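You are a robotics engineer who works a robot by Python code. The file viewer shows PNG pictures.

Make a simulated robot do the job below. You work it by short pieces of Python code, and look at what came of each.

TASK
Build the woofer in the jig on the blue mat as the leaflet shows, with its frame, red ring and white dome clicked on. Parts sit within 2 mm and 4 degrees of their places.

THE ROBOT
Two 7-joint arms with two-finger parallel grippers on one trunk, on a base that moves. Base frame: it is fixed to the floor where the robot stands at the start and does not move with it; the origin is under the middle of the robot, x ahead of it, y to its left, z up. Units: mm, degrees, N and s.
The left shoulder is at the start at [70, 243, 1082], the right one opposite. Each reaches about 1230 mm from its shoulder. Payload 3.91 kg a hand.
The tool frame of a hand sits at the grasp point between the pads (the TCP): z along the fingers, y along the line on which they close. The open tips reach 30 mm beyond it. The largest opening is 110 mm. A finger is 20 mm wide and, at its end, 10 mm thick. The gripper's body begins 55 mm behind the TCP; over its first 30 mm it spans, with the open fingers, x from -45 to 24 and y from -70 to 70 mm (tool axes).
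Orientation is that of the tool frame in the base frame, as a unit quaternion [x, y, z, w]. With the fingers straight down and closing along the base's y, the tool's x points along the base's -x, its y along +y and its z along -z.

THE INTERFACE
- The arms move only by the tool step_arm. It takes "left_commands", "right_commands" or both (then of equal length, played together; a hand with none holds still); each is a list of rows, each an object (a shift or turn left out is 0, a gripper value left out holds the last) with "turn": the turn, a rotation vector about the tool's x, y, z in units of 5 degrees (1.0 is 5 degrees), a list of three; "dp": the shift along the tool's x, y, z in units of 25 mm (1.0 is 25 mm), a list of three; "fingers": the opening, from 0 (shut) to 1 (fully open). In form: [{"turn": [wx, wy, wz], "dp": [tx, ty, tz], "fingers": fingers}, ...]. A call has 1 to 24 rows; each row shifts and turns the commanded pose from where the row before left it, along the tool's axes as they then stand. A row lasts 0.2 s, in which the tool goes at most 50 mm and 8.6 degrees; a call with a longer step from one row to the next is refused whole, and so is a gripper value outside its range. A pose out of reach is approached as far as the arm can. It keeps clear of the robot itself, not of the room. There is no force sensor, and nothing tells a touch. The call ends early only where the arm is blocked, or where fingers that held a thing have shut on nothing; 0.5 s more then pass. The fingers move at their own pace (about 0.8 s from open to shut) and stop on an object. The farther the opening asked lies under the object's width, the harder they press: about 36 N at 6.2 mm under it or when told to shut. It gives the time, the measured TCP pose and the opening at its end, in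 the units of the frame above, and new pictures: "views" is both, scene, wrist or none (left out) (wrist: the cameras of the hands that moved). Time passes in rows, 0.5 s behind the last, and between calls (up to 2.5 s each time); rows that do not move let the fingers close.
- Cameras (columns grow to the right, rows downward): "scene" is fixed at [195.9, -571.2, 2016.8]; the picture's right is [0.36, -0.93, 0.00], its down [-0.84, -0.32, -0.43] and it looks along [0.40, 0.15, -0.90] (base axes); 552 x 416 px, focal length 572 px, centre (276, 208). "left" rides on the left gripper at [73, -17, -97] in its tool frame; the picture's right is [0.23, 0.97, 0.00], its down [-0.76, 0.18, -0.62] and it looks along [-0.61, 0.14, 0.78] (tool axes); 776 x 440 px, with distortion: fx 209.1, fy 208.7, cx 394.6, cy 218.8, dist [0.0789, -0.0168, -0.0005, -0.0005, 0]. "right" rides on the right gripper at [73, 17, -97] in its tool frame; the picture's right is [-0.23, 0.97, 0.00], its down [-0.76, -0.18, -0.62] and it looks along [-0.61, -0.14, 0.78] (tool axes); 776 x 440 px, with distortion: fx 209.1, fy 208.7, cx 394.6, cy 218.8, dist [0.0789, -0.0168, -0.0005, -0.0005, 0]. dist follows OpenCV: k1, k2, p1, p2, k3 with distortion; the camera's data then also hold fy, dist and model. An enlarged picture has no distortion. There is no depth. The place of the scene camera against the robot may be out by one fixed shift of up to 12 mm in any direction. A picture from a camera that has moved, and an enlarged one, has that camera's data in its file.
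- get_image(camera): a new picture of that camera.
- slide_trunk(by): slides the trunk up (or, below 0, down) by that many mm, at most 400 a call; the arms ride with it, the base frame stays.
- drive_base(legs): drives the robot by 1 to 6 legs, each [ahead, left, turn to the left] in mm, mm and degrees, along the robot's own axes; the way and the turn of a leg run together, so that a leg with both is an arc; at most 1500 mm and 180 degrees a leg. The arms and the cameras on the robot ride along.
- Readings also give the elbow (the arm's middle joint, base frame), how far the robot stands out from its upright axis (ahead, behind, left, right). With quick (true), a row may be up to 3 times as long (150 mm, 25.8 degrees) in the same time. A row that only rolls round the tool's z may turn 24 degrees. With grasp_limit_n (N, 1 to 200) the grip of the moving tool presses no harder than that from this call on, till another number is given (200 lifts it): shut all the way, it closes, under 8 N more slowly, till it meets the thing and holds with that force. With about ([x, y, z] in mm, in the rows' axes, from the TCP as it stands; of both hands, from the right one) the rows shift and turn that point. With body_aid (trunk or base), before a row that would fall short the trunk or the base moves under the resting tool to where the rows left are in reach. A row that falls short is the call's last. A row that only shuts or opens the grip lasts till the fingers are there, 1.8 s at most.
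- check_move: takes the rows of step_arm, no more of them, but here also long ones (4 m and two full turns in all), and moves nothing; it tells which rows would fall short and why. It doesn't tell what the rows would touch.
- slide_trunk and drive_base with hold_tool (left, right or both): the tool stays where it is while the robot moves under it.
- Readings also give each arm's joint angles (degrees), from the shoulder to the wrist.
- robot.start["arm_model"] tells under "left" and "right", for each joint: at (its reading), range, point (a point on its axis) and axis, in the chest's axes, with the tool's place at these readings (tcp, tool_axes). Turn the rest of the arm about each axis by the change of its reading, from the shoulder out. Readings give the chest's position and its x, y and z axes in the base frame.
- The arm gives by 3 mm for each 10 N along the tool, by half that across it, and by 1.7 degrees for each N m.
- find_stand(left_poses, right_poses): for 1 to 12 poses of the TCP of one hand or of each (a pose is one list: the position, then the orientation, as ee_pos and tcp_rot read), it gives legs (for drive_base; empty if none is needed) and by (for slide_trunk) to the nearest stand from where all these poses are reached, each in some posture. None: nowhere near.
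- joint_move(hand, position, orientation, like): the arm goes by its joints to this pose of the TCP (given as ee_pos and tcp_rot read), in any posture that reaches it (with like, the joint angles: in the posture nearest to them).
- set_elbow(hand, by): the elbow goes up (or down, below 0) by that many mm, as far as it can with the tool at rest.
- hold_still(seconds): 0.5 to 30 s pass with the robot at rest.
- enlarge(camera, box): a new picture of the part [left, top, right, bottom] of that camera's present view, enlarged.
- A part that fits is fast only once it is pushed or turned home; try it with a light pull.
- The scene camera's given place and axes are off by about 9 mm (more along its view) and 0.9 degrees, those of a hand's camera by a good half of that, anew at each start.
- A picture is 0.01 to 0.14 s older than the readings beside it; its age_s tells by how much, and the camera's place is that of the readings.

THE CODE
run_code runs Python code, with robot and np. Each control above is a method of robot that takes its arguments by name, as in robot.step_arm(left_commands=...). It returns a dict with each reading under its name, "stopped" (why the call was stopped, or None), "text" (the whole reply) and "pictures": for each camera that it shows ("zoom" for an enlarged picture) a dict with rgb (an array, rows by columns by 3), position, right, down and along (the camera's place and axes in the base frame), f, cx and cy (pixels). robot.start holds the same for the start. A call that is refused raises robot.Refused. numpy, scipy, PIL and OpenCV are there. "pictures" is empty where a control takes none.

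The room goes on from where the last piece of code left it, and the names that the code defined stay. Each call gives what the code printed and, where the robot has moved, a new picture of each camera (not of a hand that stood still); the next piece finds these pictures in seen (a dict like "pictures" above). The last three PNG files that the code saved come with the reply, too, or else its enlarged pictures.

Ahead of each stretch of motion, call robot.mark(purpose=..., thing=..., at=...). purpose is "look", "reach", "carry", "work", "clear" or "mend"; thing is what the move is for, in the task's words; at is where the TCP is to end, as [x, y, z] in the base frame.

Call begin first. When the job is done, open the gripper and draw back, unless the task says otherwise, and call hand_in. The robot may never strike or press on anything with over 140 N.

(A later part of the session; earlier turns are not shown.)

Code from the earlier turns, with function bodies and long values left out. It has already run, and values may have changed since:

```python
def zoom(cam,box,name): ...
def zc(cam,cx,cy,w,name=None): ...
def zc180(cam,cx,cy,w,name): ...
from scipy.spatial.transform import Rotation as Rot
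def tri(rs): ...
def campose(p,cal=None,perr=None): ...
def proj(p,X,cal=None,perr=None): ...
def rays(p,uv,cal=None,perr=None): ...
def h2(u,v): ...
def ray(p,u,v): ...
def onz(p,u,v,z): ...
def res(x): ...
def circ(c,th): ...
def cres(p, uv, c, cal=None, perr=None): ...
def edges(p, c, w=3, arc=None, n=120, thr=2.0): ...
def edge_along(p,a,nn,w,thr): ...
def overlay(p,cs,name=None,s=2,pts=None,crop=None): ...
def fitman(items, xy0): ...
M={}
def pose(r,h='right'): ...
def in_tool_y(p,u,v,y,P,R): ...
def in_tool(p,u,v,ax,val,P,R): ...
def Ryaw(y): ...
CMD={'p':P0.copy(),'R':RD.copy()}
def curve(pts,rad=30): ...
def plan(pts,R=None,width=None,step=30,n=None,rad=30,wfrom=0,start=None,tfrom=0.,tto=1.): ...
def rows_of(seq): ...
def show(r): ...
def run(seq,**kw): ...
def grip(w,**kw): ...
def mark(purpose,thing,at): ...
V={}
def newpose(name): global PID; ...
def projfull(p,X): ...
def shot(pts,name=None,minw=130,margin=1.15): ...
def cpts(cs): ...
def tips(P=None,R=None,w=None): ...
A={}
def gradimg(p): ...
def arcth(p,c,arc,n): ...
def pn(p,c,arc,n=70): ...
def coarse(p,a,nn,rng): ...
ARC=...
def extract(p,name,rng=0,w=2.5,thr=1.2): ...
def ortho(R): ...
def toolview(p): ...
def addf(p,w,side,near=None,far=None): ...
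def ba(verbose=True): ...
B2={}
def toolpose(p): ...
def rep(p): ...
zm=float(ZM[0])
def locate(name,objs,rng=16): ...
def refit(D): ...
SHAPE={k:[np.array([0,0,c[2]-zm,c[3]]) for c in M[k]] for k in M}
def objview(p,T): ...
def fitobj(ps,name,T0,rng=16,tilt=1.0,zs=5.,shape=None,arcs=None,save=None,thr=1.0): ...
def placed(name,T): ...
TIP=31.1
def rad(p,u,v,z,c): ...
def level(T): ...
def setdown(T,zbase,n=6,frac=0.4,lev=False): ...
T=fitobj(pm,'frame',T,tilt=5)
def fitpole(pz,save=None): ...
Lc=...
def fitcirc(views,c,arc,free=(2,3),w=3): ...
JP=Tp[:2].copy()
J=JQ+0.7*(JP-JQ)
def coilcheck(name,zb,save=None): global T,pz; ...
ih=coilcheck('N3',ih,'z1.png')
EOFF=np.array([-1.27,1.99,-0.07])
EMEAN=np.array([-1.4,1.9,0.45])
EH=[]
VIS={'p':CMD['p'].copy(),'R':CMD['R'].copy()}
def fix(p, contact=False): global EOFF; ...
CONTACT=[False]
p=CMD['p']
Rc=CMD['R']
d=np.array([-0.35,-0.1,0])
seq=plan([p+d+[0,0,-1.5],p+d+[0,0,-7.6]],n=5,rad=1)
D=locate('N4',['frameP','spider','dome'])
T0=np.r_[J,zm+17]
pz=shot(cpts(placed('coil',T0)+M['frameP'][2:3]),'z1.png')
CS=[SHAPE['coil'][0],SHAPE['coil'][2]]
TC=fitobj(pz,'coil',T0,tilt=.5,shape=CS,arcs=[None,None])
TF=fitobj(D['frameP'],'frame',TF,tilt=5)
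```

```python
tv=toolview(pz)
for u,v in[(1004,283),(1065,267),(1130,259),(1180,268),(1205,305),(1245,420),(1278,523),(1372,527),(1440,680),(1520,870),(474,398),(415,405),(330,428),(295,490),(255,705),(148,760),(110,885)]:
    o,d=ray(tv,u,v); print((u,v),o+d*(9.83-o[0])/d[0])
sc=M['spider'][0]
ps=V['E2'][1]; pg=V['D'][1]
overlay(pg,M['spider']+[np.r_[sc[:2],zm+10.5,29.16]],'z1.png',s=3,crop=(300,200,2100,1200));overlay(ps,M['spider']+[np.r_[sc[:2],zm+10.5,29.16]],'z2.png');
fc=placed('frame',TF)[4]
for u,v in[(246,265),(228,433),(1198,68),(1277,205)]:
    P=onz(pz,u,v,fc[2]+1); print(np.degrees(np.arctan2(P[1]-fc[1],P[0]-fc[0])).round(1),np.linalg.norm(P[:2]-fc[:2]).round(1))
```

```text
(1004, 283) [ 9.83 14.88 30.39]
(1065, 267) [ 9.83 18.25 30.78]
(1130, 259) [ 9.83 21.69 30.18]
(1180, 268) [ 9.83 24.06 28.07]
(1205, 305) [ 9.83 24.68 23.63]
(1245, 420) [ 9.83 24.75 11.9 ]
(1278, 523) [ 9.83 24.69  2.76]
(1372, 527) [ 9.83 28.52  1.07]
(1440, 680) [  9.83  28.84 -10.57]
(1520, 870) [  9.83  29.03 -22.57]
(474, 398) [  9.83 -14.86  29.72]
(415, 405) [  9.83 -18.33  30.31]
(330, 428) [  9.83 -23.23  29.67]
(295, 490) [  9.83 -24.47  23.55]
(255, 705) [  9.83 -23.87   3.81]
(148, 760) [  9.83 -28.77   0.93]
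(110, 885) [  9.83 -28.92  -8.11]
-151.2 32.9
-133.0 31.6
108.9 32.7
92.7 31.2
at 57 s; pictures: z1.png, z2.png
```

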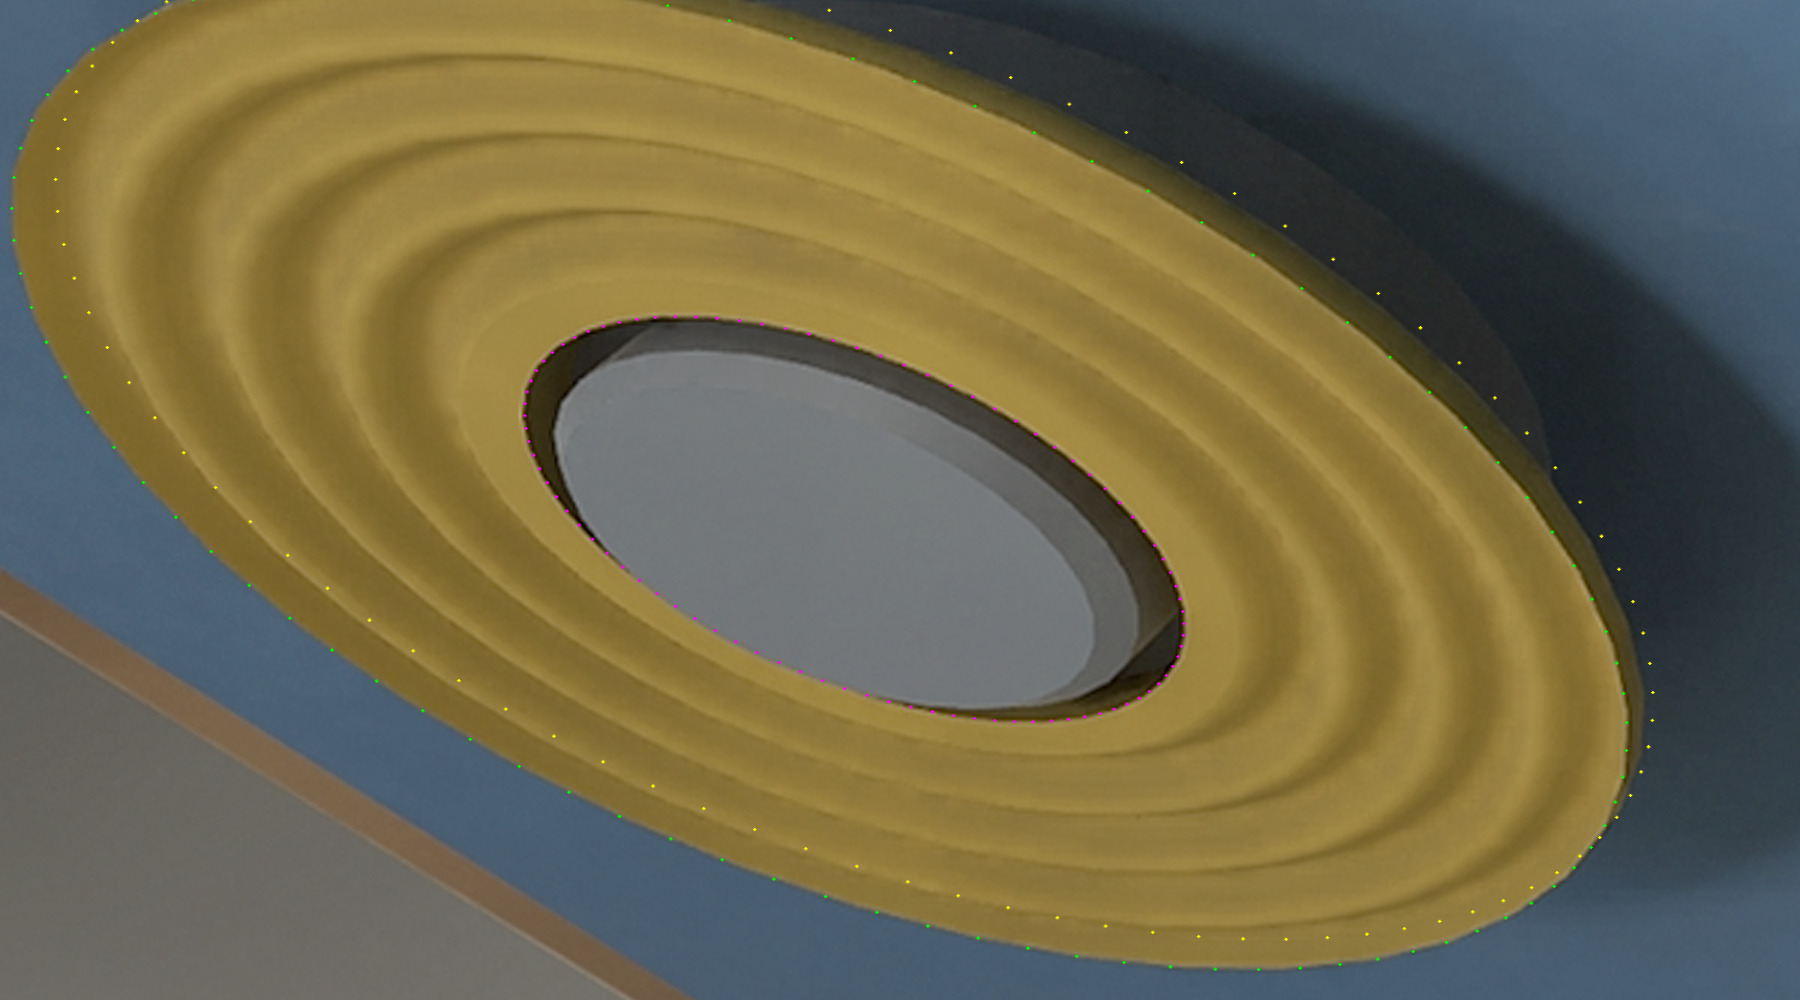

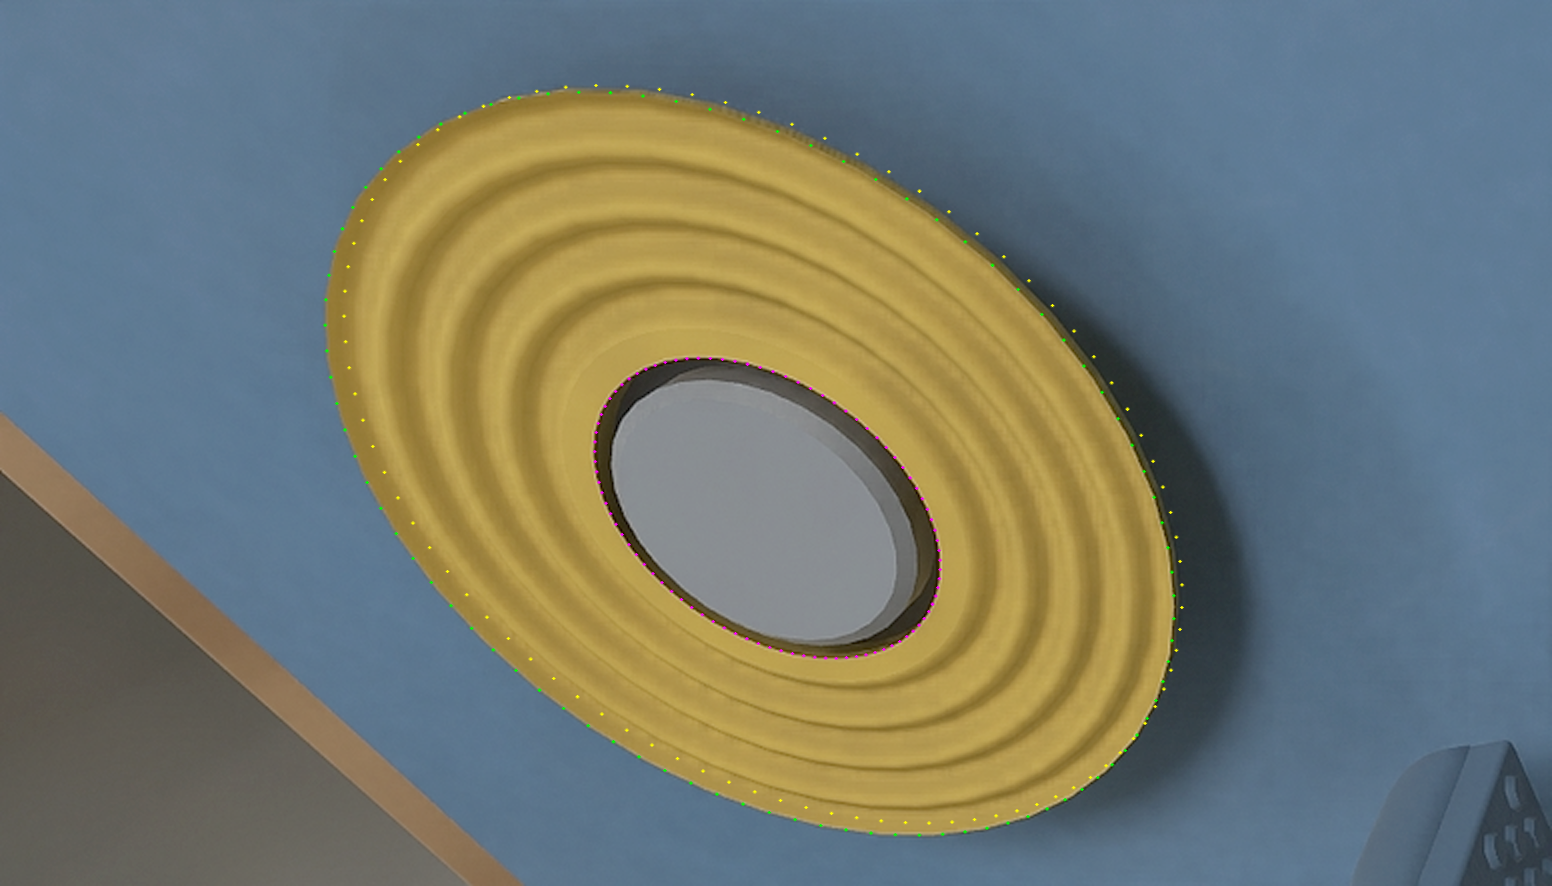

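```python
M['frameP']=placed('frame',TF); M['coilP']=[c+np.r_[TC[:3],0] for c in CS]; ARC['coilP']=[None,None]
p=CMD['p']; yaw=-20.5
mark('reach','yellow spider disc',[sc[0],sc[1],zm+8.8+TIP])
seq=plan([[p[0],p[1],zm+82+TIP],[sc[0],sc[1]+60,zm+82+TIP],[sc[0],sc[1],zm+50+TIP],[sc[0],sc[1],zm+17+TIP]],R=Ryaw(yaw),width=70,wfrom=4,step=19,rad=25)
r=run(seq)
O=locate('O',['spider','ring','cone','frameP'])
overlay(O['spider'],M['spider'],'z1.png');
```

```text
t 60.5 cmd [ 634.75 -619.1   825.6 ] meas-cmd [1.45 0.3  0.3 ] rot [-0.18  0.27 -0.01] w 70.1 stopped None chest [10.0, -5.2, 1083.4]
spider [5. 0.] ring [7. 0.] cone [7. 0.] frameP [5. 0.] 
perr [-0.06 -0.83 -0.6   0.03 -0.03 -0.02] sd [0.06 0.06 0.09 0.05 0.05 0.02] {'spider': (105, 0.15), 'ring': (71, 0.39), 'cone': (119, 1.0), 'frameP': (19, 0.14)}
O vis [ 636.54 -619.58  825.44] vis-cmd [ 1.79 -0.48 -0.15] vis-meas [ 0.34 -0.78 -0.46] rot-cmd [-0.18  0.35 -0.12]
e [ 0.3   1.24 -0.05]
at 61 s; pictures: scene, right, z1.png
```

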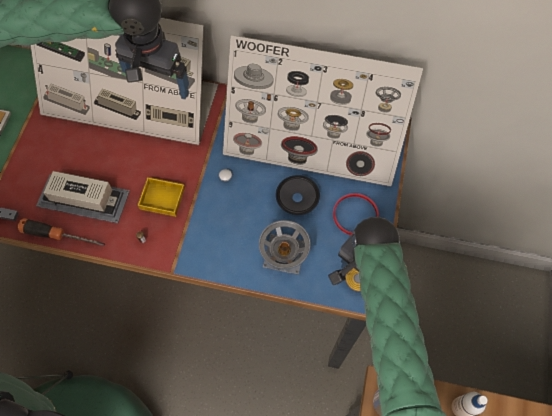

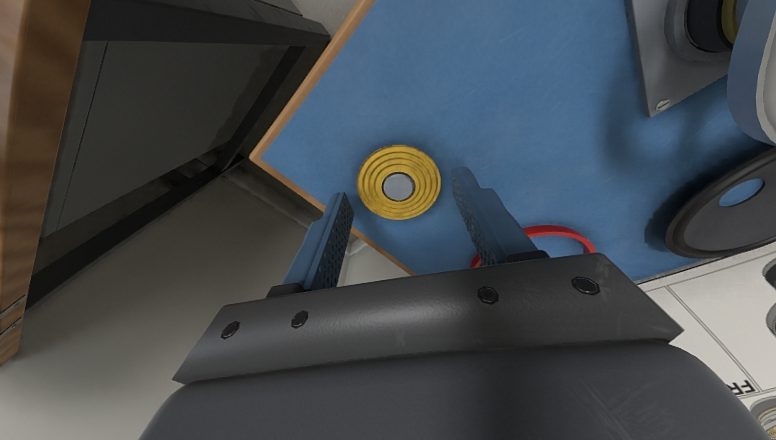

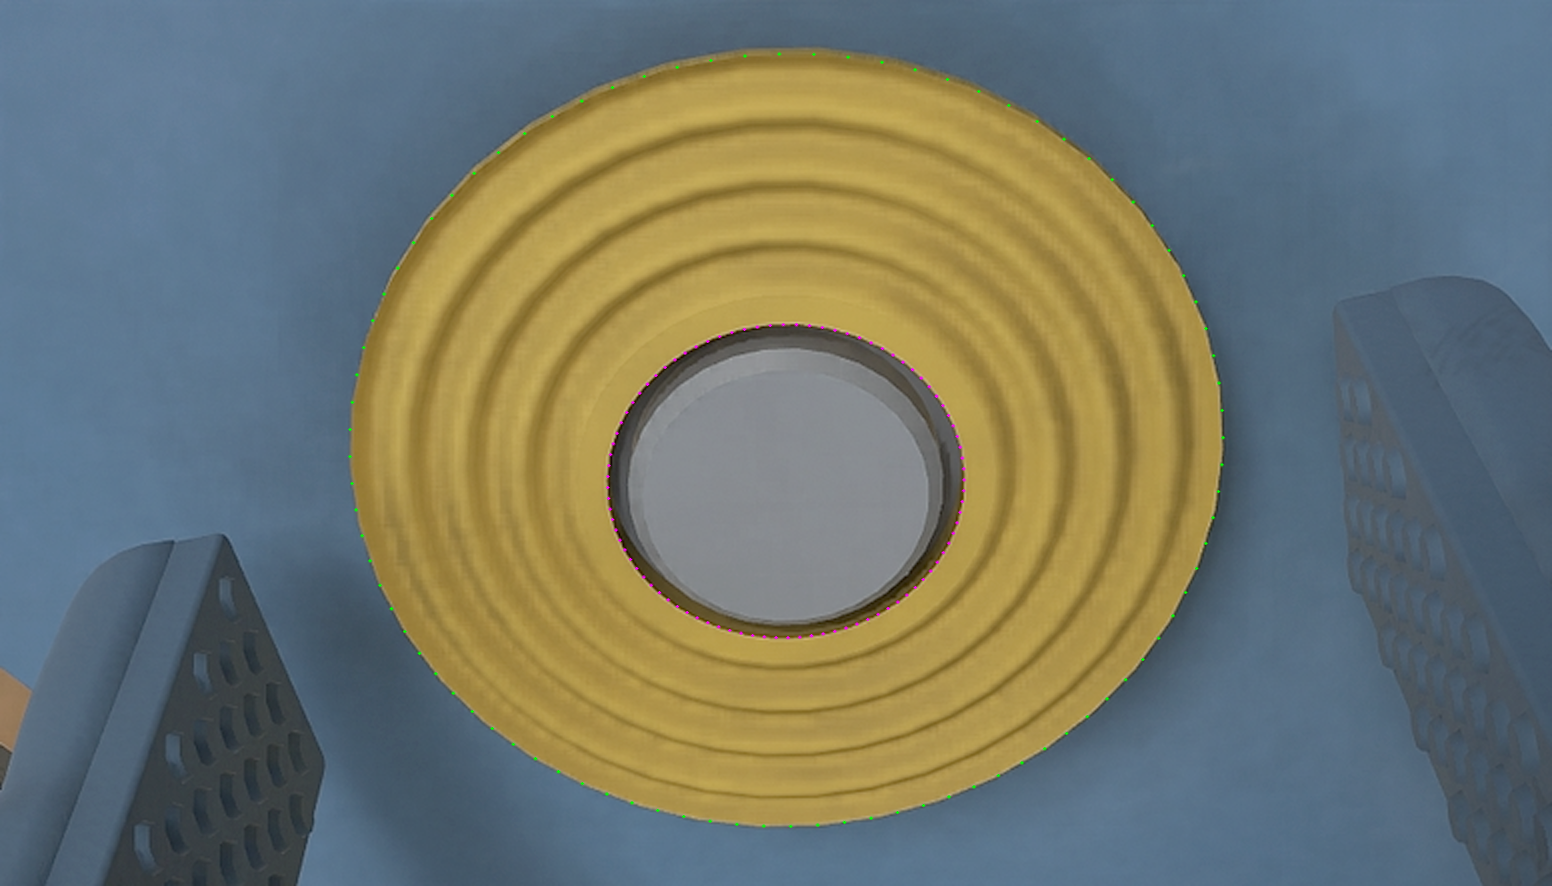

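```python
adj=0.7*(CMD['p']-VIS['p'])
seq=plan([np.array([sc[0],sc[1],zm+8.8+TIP])+adj],R=Ryaw(yaw),n=3)
r=run(seq+[(seq[-1][0],seq[-1][1],0)])
O=locate('O2',['ring','cone','frameP'])
T0=np.r_[sc[:2],zm]
pz=shot(cpts(placed('spider',T0)),'z1.png',margin=1.3)
T=fitobj(pz,'spider',T0,tilt=3); ih=T[:3]-VIS['p']; print(T[:2]-sc[:2],ih)
```

```text
t 62.7 cmd [ 634.04 -618.82  817.61] meas-cmd [-0.44  0.72  0.09] rot [ 0.23 -0.04 -0.12] w 58.0 stopped None chest [10.0, -4.5, 1082.0]
ring [ 9. -4.] cone [10. -4.] frameP [0. 0.] 
perr [-0.07 -1.26  0.25 -0.05 -0.02 -0.07] sd [0.24 0.2  0.2  0.05 0.07 0.05] {'ring': (70, 0.41), 'cone': (113, 1.28), 'frameP': (9, 0.22)}
O2 vis [ 633.6  -619.17  817.22] vis-cmd [-0.44 -0.35 -0.39] vis-meas [-0.   -1.07 -0.48] rot-cmd [ 0.03  0.05 -0.09]
e [-1.16  1.28 -0.14]
spider xy-J [   0.21 -178.58] base z 0.28 tilt [-0.3   0.17] sd [0.16 0.1  0.22 0.25 0.26] [(60, 0.18, 0.19), (120, -0.16, 0.16)]
[-0.44 -0.52] [  0.72  -0.44 -39.44]
at 63 s; pictures: scene, right, z1.png
```

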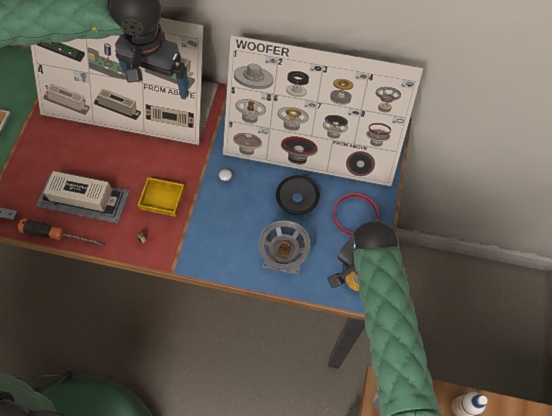

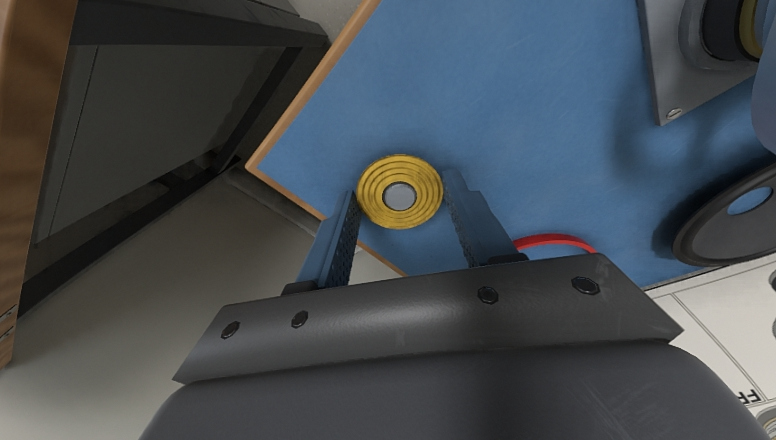

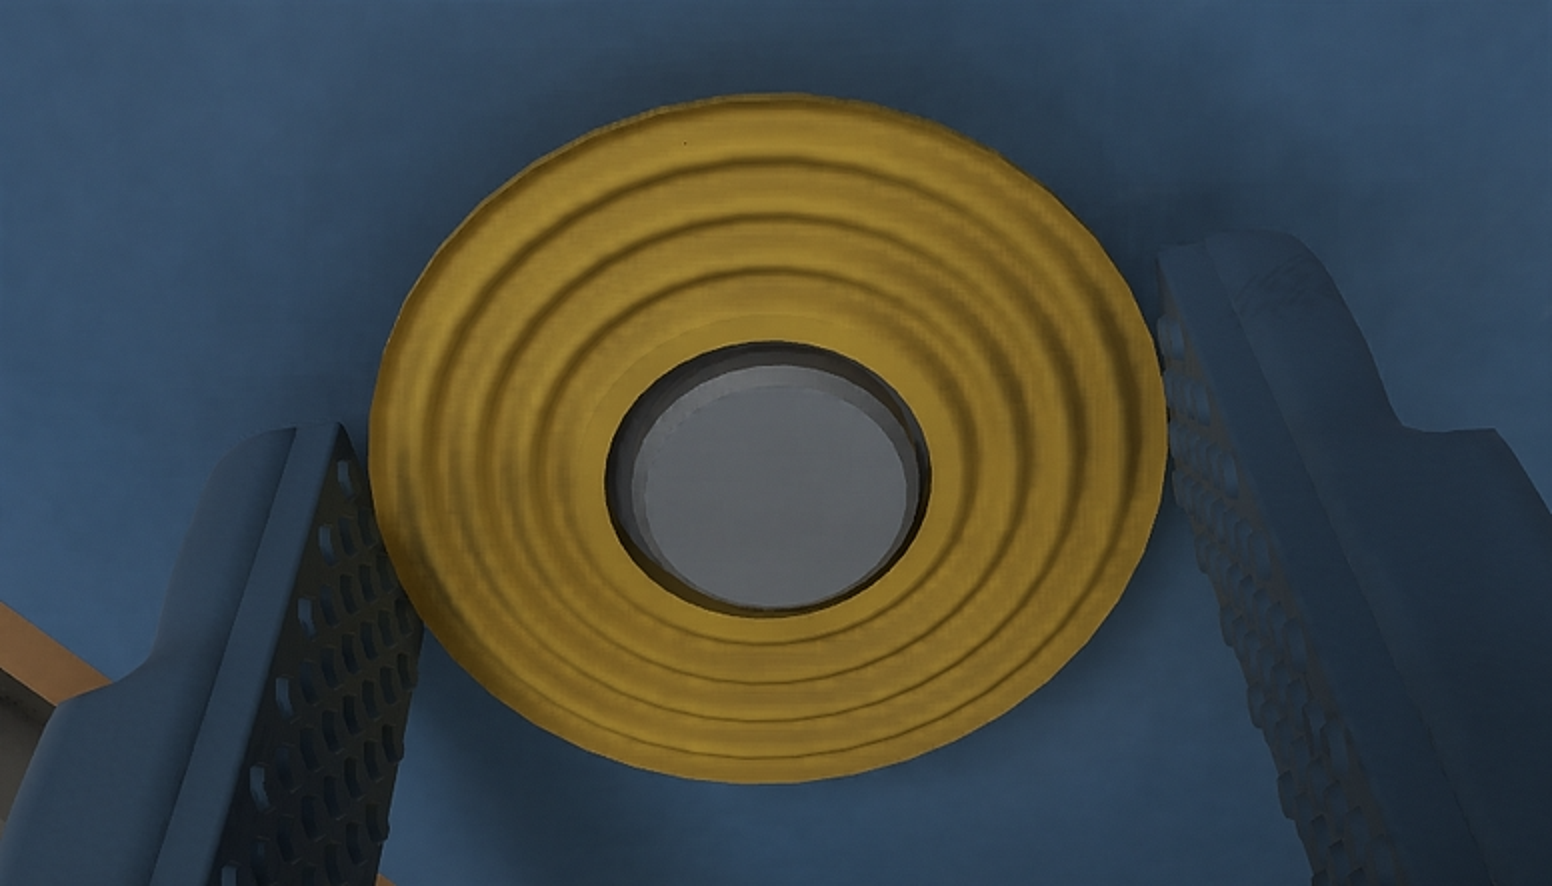

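```python
del M['spider']
J=0.6*TC[:2]+0.4*TF[:2]; E=J-ih[:2]; p=CMD['p']
mark('carry','yellow spider disc',[E[0],E[1],zm+41.5+TIP])
seq=[(p+[0,0,2.5],CMD['R'],None)]
seq+=plan([[p[0],p[1],zm+45+TIP],[p[0],p[1]+50,zm+82+TIP],[E[0],E[1],zm+82+TIP],[E[0],E[1],zm+51+TIP]],R=Ryaw(yaw),step=17,rad=22,start=seq[0][:2])
r=run(seq+seq[-1:])
def spcheck(name,save=None):
    global T,pz
    D=locate(name,['frameP','dome','cone'])
    T0=VIS['p']+ih
    pz=shot(cpts(placed('spider',T0)+M['frameP'][4:5]),save)
    T=fitobj(pz,'spider',T0,tilt=3); print('in hand',T[:3]-VIS['p'],'vs coil',T[:2]-TC[:2],'vs frame',T[:2]-TF[:2],'tips z',VIS['p'][2]-TIP-zm)
spcheck('P','z1.png')
```

```text
t 66.3 cmd [ 633.27 -440.49  859.6 ] meas-cmd [-1.27  1.19  1.9 ] rot [ 0.23 -0.04 -0.12] w 58.0 stopped None chest [11.1, -4.3, 1081.2]
frameP [-1.  1.] dome [ 3. -2.] cone [1. 0.] 
perr [ 0.21  0.07 -0.76  0.11 -0.02 -0.08] sd [0.06 0.06 0.13 0.03 0.05 0.02] {'frameP': (317, 0.42), 'dome': (58, 0.15), 'cone': (65, 0.9)}
P vis [ 632.   -439.46  860.36] vis-cmd [-1.27  1.03  0.77] vis-meas [-0.   -0.16 -1.14] rot-cmd [ 0.18 -0.08 -0.1 ]
e [-2.58  2.68  0.98]
spider xy-J [-1.15  1.14] base z 43.46 tilt [-0.14 -0.06] sd [0.17 0.11 0.24 0.26 0.27] [(60, 0.19, 0.2), (120, -0.18, 0.19)]
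in hand [  0.84  -0.34 -39.4 ] vs coil [-0.97  1.2 ] vs frame [-1.43  1.04] tips z 51.76789042226528
at 66 s; pictures: scene, right, z1.png
```

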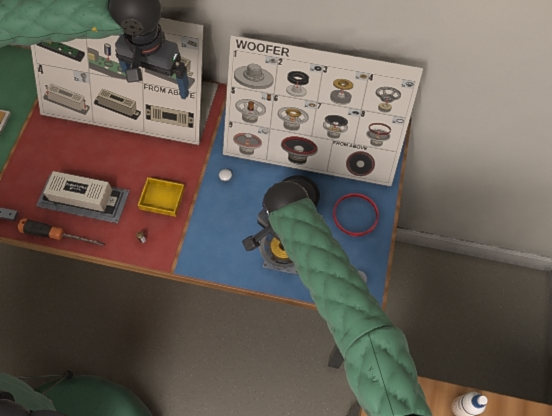

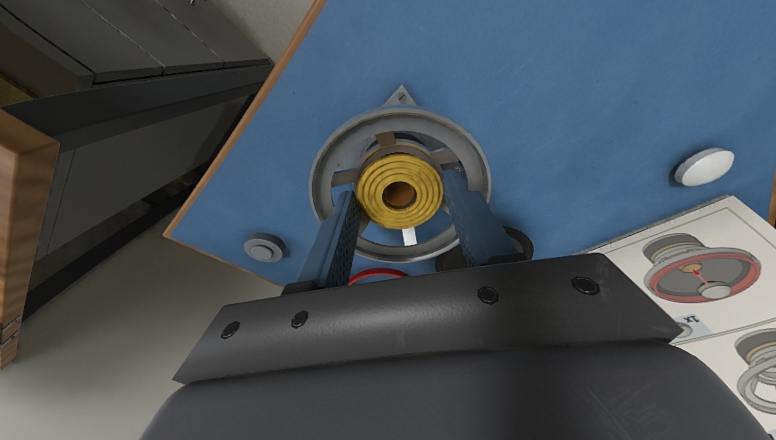

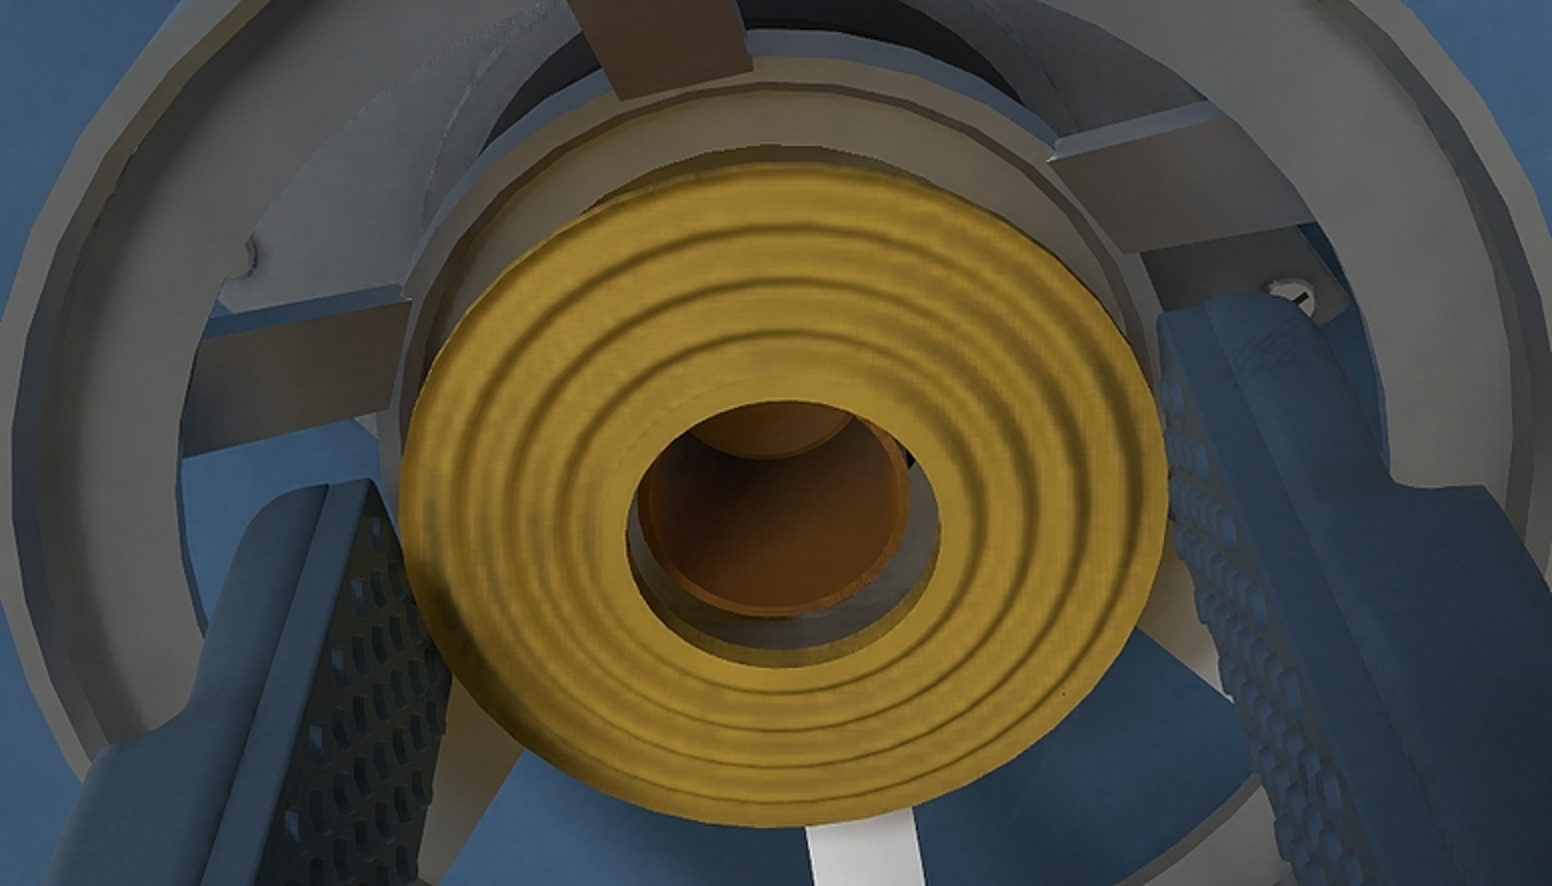

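```python
fp=placed('frame',TF)
cr=fitcirc([V['N4'][0],V['N3'][0],V['N'][0],V['K5'][4]],np.r_[fp[0][:3],54.8],None,free=(3,))
SHAPE['frame2']=[SHAPE['frame'][0],SHAPE['frame'][5],np.r_[SHAPE['frame'][0][:3],cr[3]],SHAPE['frame'][1]]; ARC['frame2']=[None,'near',None,'near2']
M['frameP']=placed('frame2',TF); ARC['frameP']=ARC['frame2']
ih=T[:3]-VIS['p']; E=J-ih[:2]
seq=plan([[E[0],E[1],zm+49.3+TIP],[E[0],E[1],zm+47.6+TIP]],R=Ryaw(yaw),n=3,rad=1)
r=run(seq); spcheck('P2','z1.png')
if np.linalg.norm(T[:2]-TC[:2])<0.75:
    seq=plan([[E[0],E[1],zm+41.4+TIP]],R=Ryaw(yaw),n=4)
    r=run(seq); spcheck('P3','z1.png')
```

```text
z 64.34 r 54.97 [ 634.27 -440.84] 440 0.19
t 67.0 cmd [ 633.15 -440.6   856.2 ] meas-cmd [-0.35 -0.7   3.2 ] rot [ 0.23 -0.04 -0.12] w 58.0 stopped None chest [11.1, -4.3, 1081.2]
frameP [-2.  2.] dome [-10.   0.] cone [-5. -2.] 
perr [-0.13  0.61  0.1   0.08 -0.08 -0.04] sd [0.05 0.06 0.11 0.03 0.05 0.02] {'frameP': (181, 0.19), 'dome': (58, 0.12), 'cone': (62, 0.92)}
P2 vis [ 633.2  -440.85  857.12] vis-cmd [ 0.05 -0.25  0.92] vis-meas [ 0.4   0.45 -2.28] rot-cmd [ 0.22 -0.01 -0.12]
e [-1.82  1.96  1.59]
spider xy-J [-0.   -0.22] base z 40.21 tilt [-0.1   0.01] sd [0.15 0.09 0.21 0.23 0.23] [(60, 0.22, 0.22), (120, -0.23, 0.23)]
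in hand [  0.79  -0.31 -39.42] vs coil [ 0.18 -0.16] vs frame [-0.28 -0.32] tips z 48.522311524080806
t 68.0 cmd [ 633.15 -440.6   850.  ] meas-cmd [-1.45 -0.    2.4 ] rot [ 0.23 -0.04 -0.12] w 58.0 stopped None chest [11.1, -4.3, 1081.2]
frameP [0. 1.] dome [ 3. -1.] cone [  0. -10.] 
perr [ 0.06 -0.1  -0.42  0.04 -0.02 -0.03] sd [0.05 0.05 0.11 0.03 0.05 0.02] {'frameP': (176, 0.21), 'dome': (58, 0.11), 'cone': (60, 1.17)}
P3 vis [ 632.33 -441.12  849.82] vis-cmd [-0.82 -0.52 -0.17] vis-meas [ 0.63 -0.52 -2.58] rot-cmd [ 0.14 -0.03 -0.1 ]
e [-2.39  1.4   0.73]
spider xy-J [-0.83 -0.58] base z 32.81 tilt [-0.22 -0.06] sd [0.15 0.1  0.21 0.23 0.24] [(60, 0.11, 0.17), (115, -0.13, 0.23)]
in hand [  0.83  -0.39 -39.52] vs coil [-0.64 -0.52] vs frame [-1.11 -0.68] tips z 41.22519680173855
at 68 s; pictures: scene, right, z1.png
```

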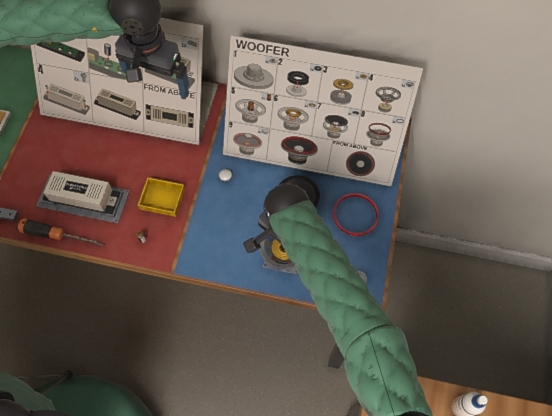

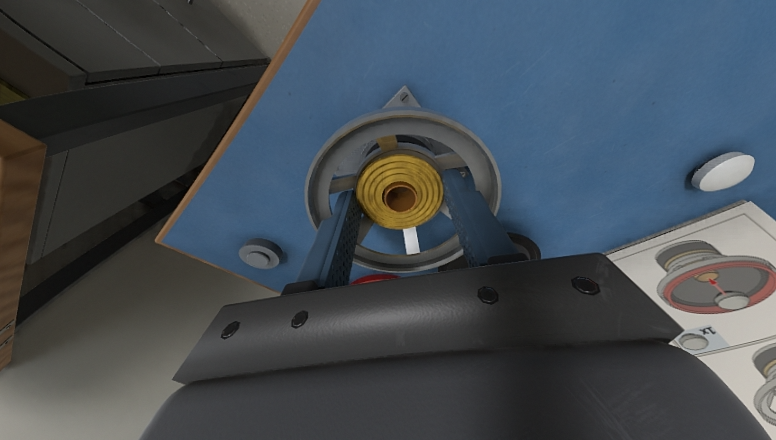

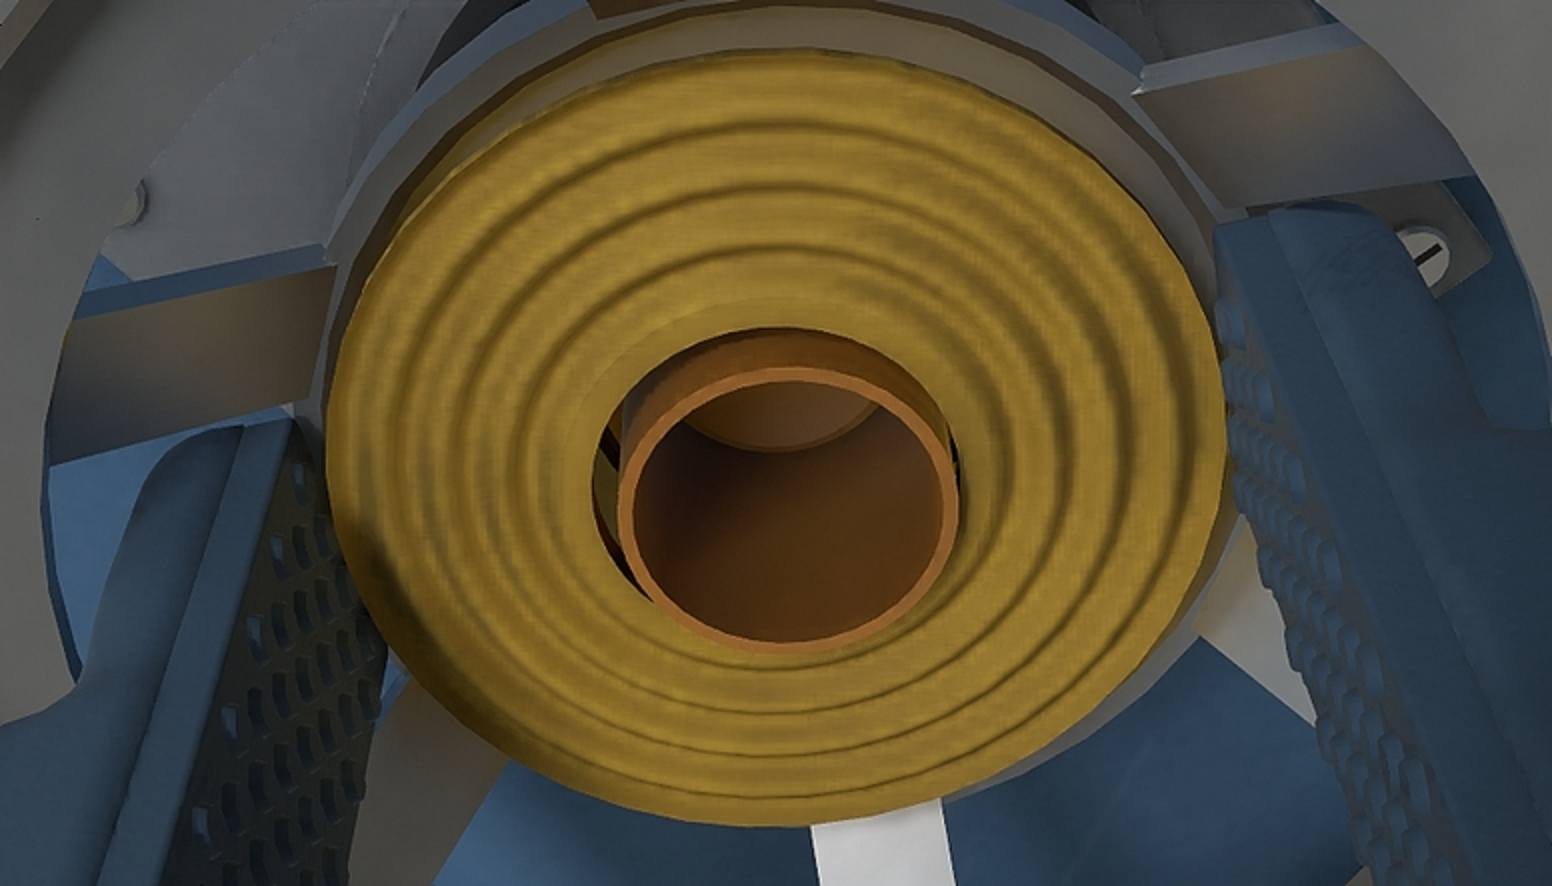

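```python
p1=CMD['p']+[0.6,0.35,0]
mark('clear','yellow spider disc',p1)
r=run([(p1,CMD['R'],None),(p1,CMD['R'],None),(p1,CMD['R'],62)])
D=locate('P4',['frameP','dome','coilP'])
T0=np.r_[J,zm+26.3]
pz=shot(cpts(placed('spider',T0)),'z1.png',margin=1.4)
TS=fitobj(pz,'spider',T0,tilt=3); print('vs coil',TS[:2]-TC[:2],'vs frame',TS[:2]-TF[:2])
TC=fitobj(pz,'coil',TC,tilt=.5,shape=CS,arcs=[None,None])
```

```text
t 68.9 cmd [ 633.52 -440.47  849.65] meas-cmd [-0.32 -0.03  2.45] rot [ 0.19  0.08 -0.08] w 61.9 stopped None chest [11.0, -4.3, 1081.2]
frameP [ 5. -8.] dome [  7. -14.] coilP [ 11. -14.] 
perr [ 0.39 -1.72  0.89  0.08 -0.03 -0.02] sd [0.04 0.03 0.08 0.04 0.07 0.02] {'frameP': (178, 0.19), 'dome': (58, 0.14), 'coilP': (140, 0.1)}
P4 vis [ 632.94 -440.42  849.44] vis-cmd [-0.58  0.05 -0.21] vis-meas [-0.26  0.08 -2.66] rot-cmd [ 0.2   0.09 -0.08]
e [-2.37  1.75  0.35]
spider xy-J [0.01 0.42] base z 26.05 tilt [ 0.01 -0.07] sd [0.18 0.11 0.26 0.29 0.29] [(60, 0.03, 0.11), (87, -0.08, 0.18)]
vs coil [0.19 0.49] vs frame [-0.27  0.32]
coil xy-J [-0.12 -0.1 ] base z 17.09 tilt [-0.08 -0.1 ] sd [0.31 0.24 0.3  0.34 0.34] [(120, 0.01, 0.1), (120, 0.01, 0.06)]
at 69 s; pictures: scene, right, z1.png
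```

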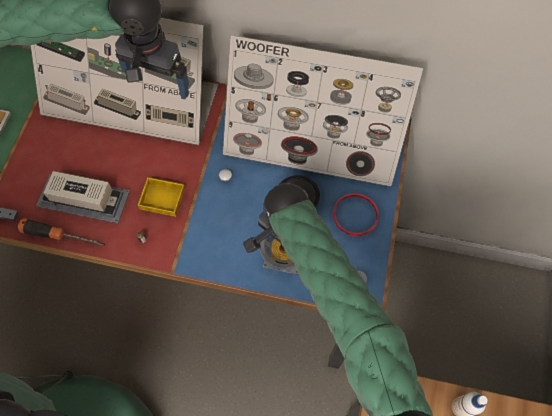

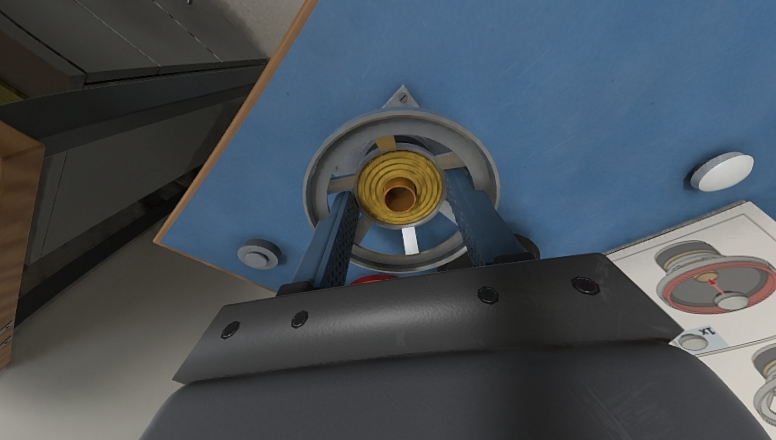

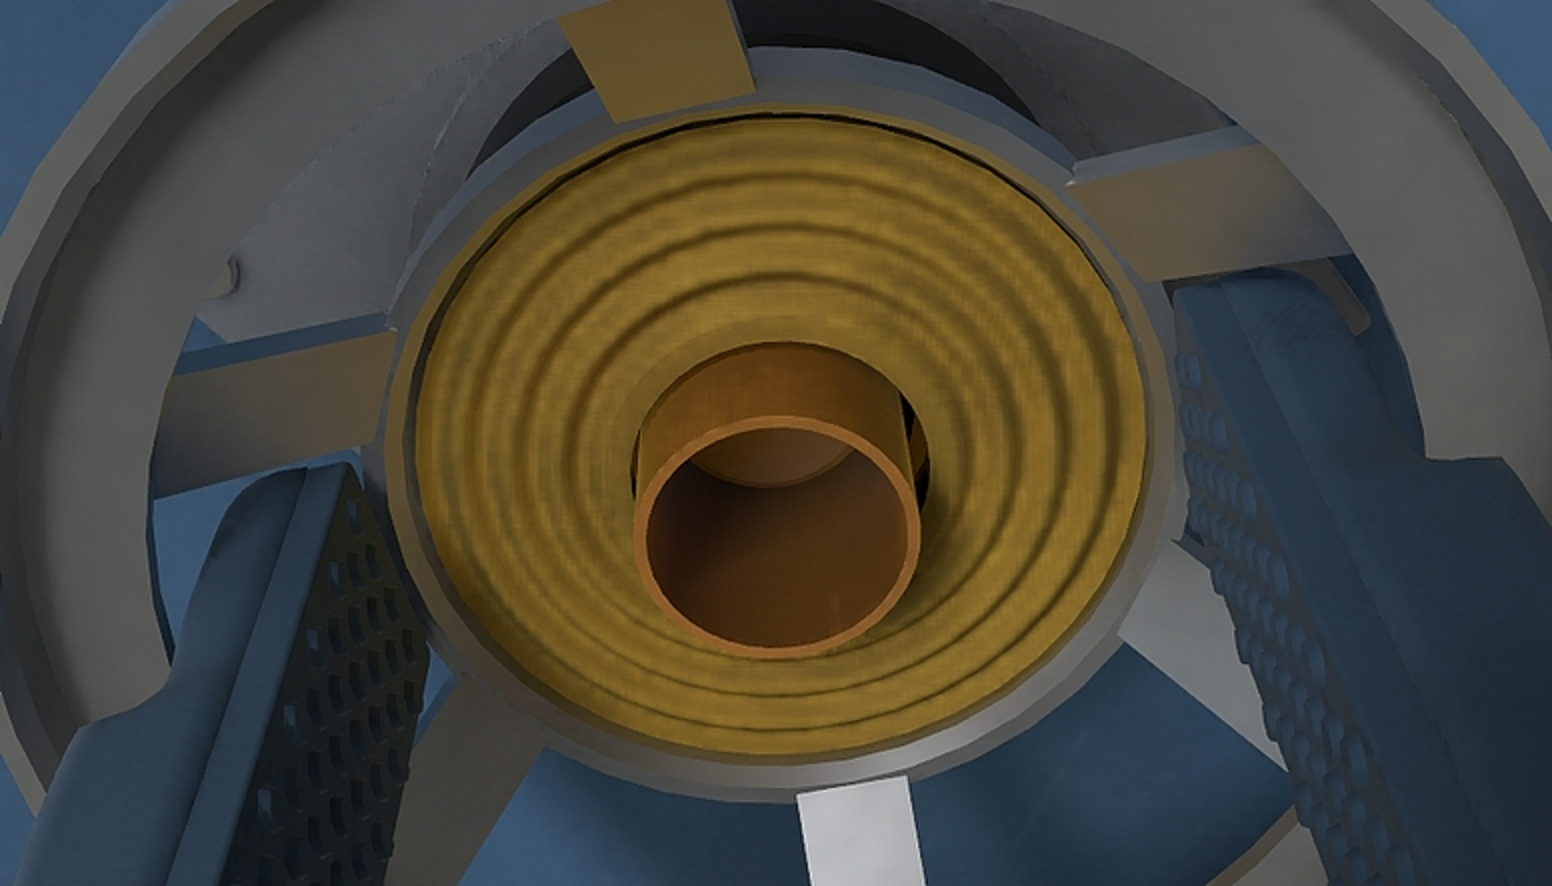

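```python
M['coilP']=[c+np.r_[TC[:3],0] for c in CS]
kc=M['cone'][0]; p=CMD['p']
mark('reach','black cone',[kc[0],kc[1],zm+13.8+TIP])
seq=plan([[p[0],p[1],zm+86+TIP],[kc[0]-25,kc[1]-3,zm+80+TIP],[kc[0],kc[1],zm+50+TIP],[kc[0],kc[1],zm+20+TIP]],R=Ryaw(yaw),width=110,wfrom=4,step=18,rad=20)
print([round(s[0][2]-zm-TIP) for s in seq])
r=run(seq+seq[-1:])
Q=locate('Q',['cone','ring','dome'])
kv=[Q['cone'],Lc['cone'],B2['cone'],A['cone']]
k2=fitcirc(kv,M['cone'][2],'far2',free=(0,1,2,3))
k0=fitcirc(kv,np.r_[k2[:2],M['cone'][0][2:]],'far2')
kb=fitcirc(kv,np.r_[k2[:2],zm+15,k0[3]],'near',free=(2,))
k1=fitcirc(kv,np.r_[k2[:2],zm+1.7,11.8],'near2')
k1b=fitcirc(kv,np.r_[k2[:2],zm+0,11.8],'far')
overlay(Q['cone'],[k0,kb,k1,k1b,k2],'z1.png');
```

```text
[47, 59, 76, 85, 84, 83, 82, 80, 70, 54, 39, 27, 20]
t 71.9 cmd [ 781.72 -421.07  828.6 ] meas-cmd [0.58 0.37 1.1 ] rot [ 0.09 -0.13  0.11] w 109.6 stopped None chest [11.1, -4.1, 1082.0]
cone [-2. -4.] ring [-5. -5.] dome [0. 0.] 
perr [ 1.49 -0.13  0.06 -0.    0.03 -0.05] sd [0.11 0.07 0.13 0.04 0.07 0.04] {'cone': (175, 0.27), 'ring': (135, 0.16), 'dome': (0, None)}
Q vis [ 782.63 -419.99  828.19] vis-cmd [ 0.91  1.08 -0.4 ] vis-meas [ 0.33  0.71 -1.51] rot-cmd [-0.12 -0.01 -0.1 ]
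e [-0.88  2.92  0.01]
z 16.62 r 43.06 [ 781.72 -421.1 ] 229 0.15
z 16.43 r 53.1 [ 781.72 -421.1 ] 229 0.14
z 14.87 r 53.1 [ 781.72 -421.1 ] 154 0.25
z 1.83 r 11.96 [ 781.72 -421.1 ] 228 0.16
z 0.52 r 12.04 [ 781.72 -421.1 ] 160 0.17
at 72 s; pictures: scene, right, z1.png
```

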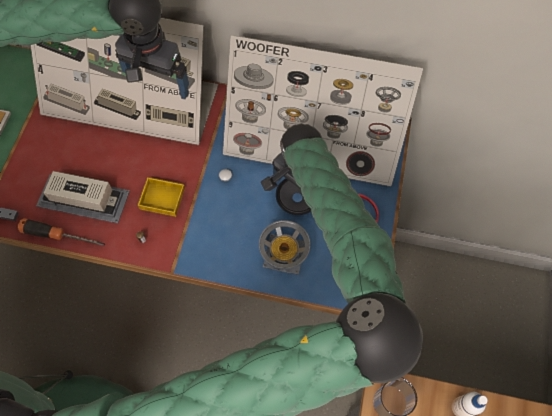

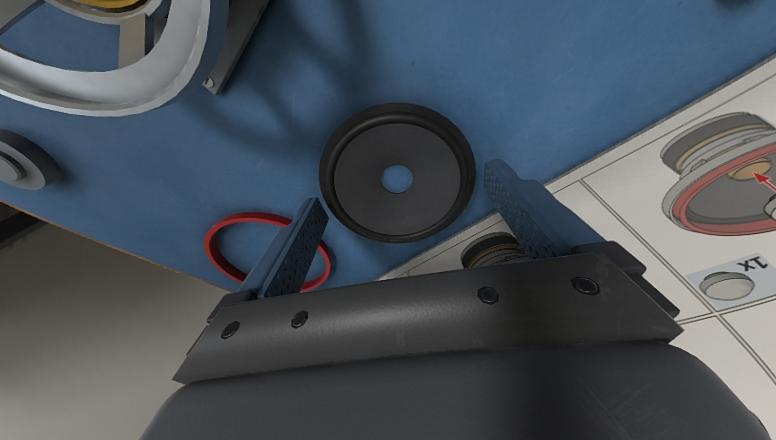

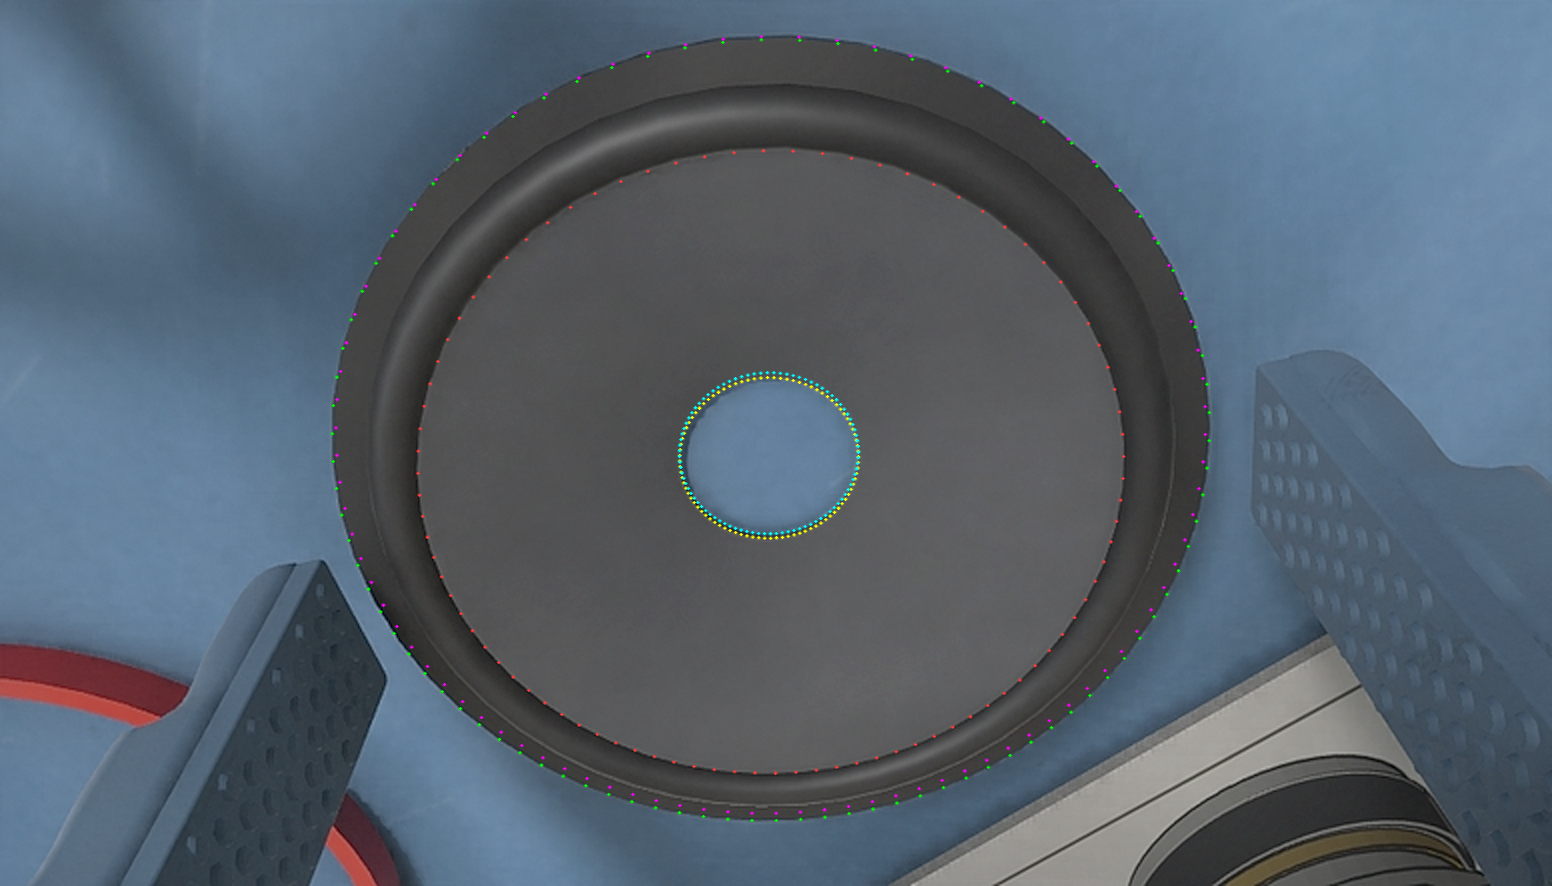

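```python
M['cone']=[k0,k1,k2,kb]; ARC['cone']=['far2','near2','far2','near']; SHAPE['cone']=[np.r_[0,0,c[2]-zm,c[3]] for c in M['cone']]
adj=0.5*(CMD['p']-VIS['p'])
seq=plan([np.array([kc[0],kc[1],zm+17.5+TIP])+adj,np.array([kc[0],kc[1],zm+13.4+TIP])+adj],R=Ryaw(yaw),n=4,rad=1)
r=run(seq)
Q=locate('Q2',['cone','ring'])
tz=VIS['p'][2]-TIP-zm; print('tips',tz,VIS['p'][:2]-k0[:2])
if 12.4<tz<14.1:
    r=grip(0)
    Q=locate('Q3',['ring','frameP'])
    T0=np.r_[k0[:2],zm]
    pz=shot(cpts(placed('cone',T0)),'z1.png')
    T=fitobj(pz,'cone',T0,tilt=3); ih=T[:3]-VIS['p']; print(T[:2]-k0[:2],ih)
```

```text
t 73.0 cmd [ 781.57 -421.37  822.13] meas-cmd [-0.87  0.37  2.07] rot [ 0.09 -0.13  0.11] w 109.6 stopped None chest [11.1, -4.0, 1082.0]
cone [-2. -2.] ring [-8. -2.] 
perr [ 1.44 -0.2  -0.63  0.04 -0.01 -0.09] sd [0.09 0.06 0.12 0.04 0.07 0.03] {'cone': (128, 0.11), 'ring': (137, 0.21)}
Q2 vis [ 781.79 -420.8   822.19] vis-cmd [0.22 0.57 0.06] vis-meas [ 1.09  0.2  -2.01] rot-cmd [-0.12 -0.1  -0.1 ]
e [-0.97  2.88  0.33]
tips 13.594779576926953 [0.07 0.3 ]
t 73.8 cmd [ 781.53 -421.39  822.26] meas-cmd [-0.43  0.29  1.94] rot [0.27 0.   0.62] w 105.0 stopped None chest [11.0, -4.0, 1082.0]
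ring [-5. -2.] frameP [-5. -1.] 
perr [ 0.86  0.7   0.24 -0.02 -0.06 -0.03] sd [0.11 0.13 0.23 0.06 0.06 0.06] {'ring': (136, 0.19), 'frameP': (54, 0.11)}
Q3 vis [ 781.98 -420.9   822.21] vis-cmd [ 0.45  0.49 -0.05] vis-meas [ 0.88  0.2  -1.99] rot-cmd [0.07 0.07 0.52]
e [-0.78  2.78  0.36]
cone xy-J [148.16  19.87] base z 0.05 tilt [-0.03  0.05] sd [0.1  0.07 0.17 0.22 0.22] [(60, 0.02, 0.09), (60, 0.05, 0.2), (60, 0.03, 0.06), (40, -0.04, 0.15)]
[0.43 0.04] [  0.17  -0.17 -44.67]
at 74 s; pictures: scene, right, z1.png
```

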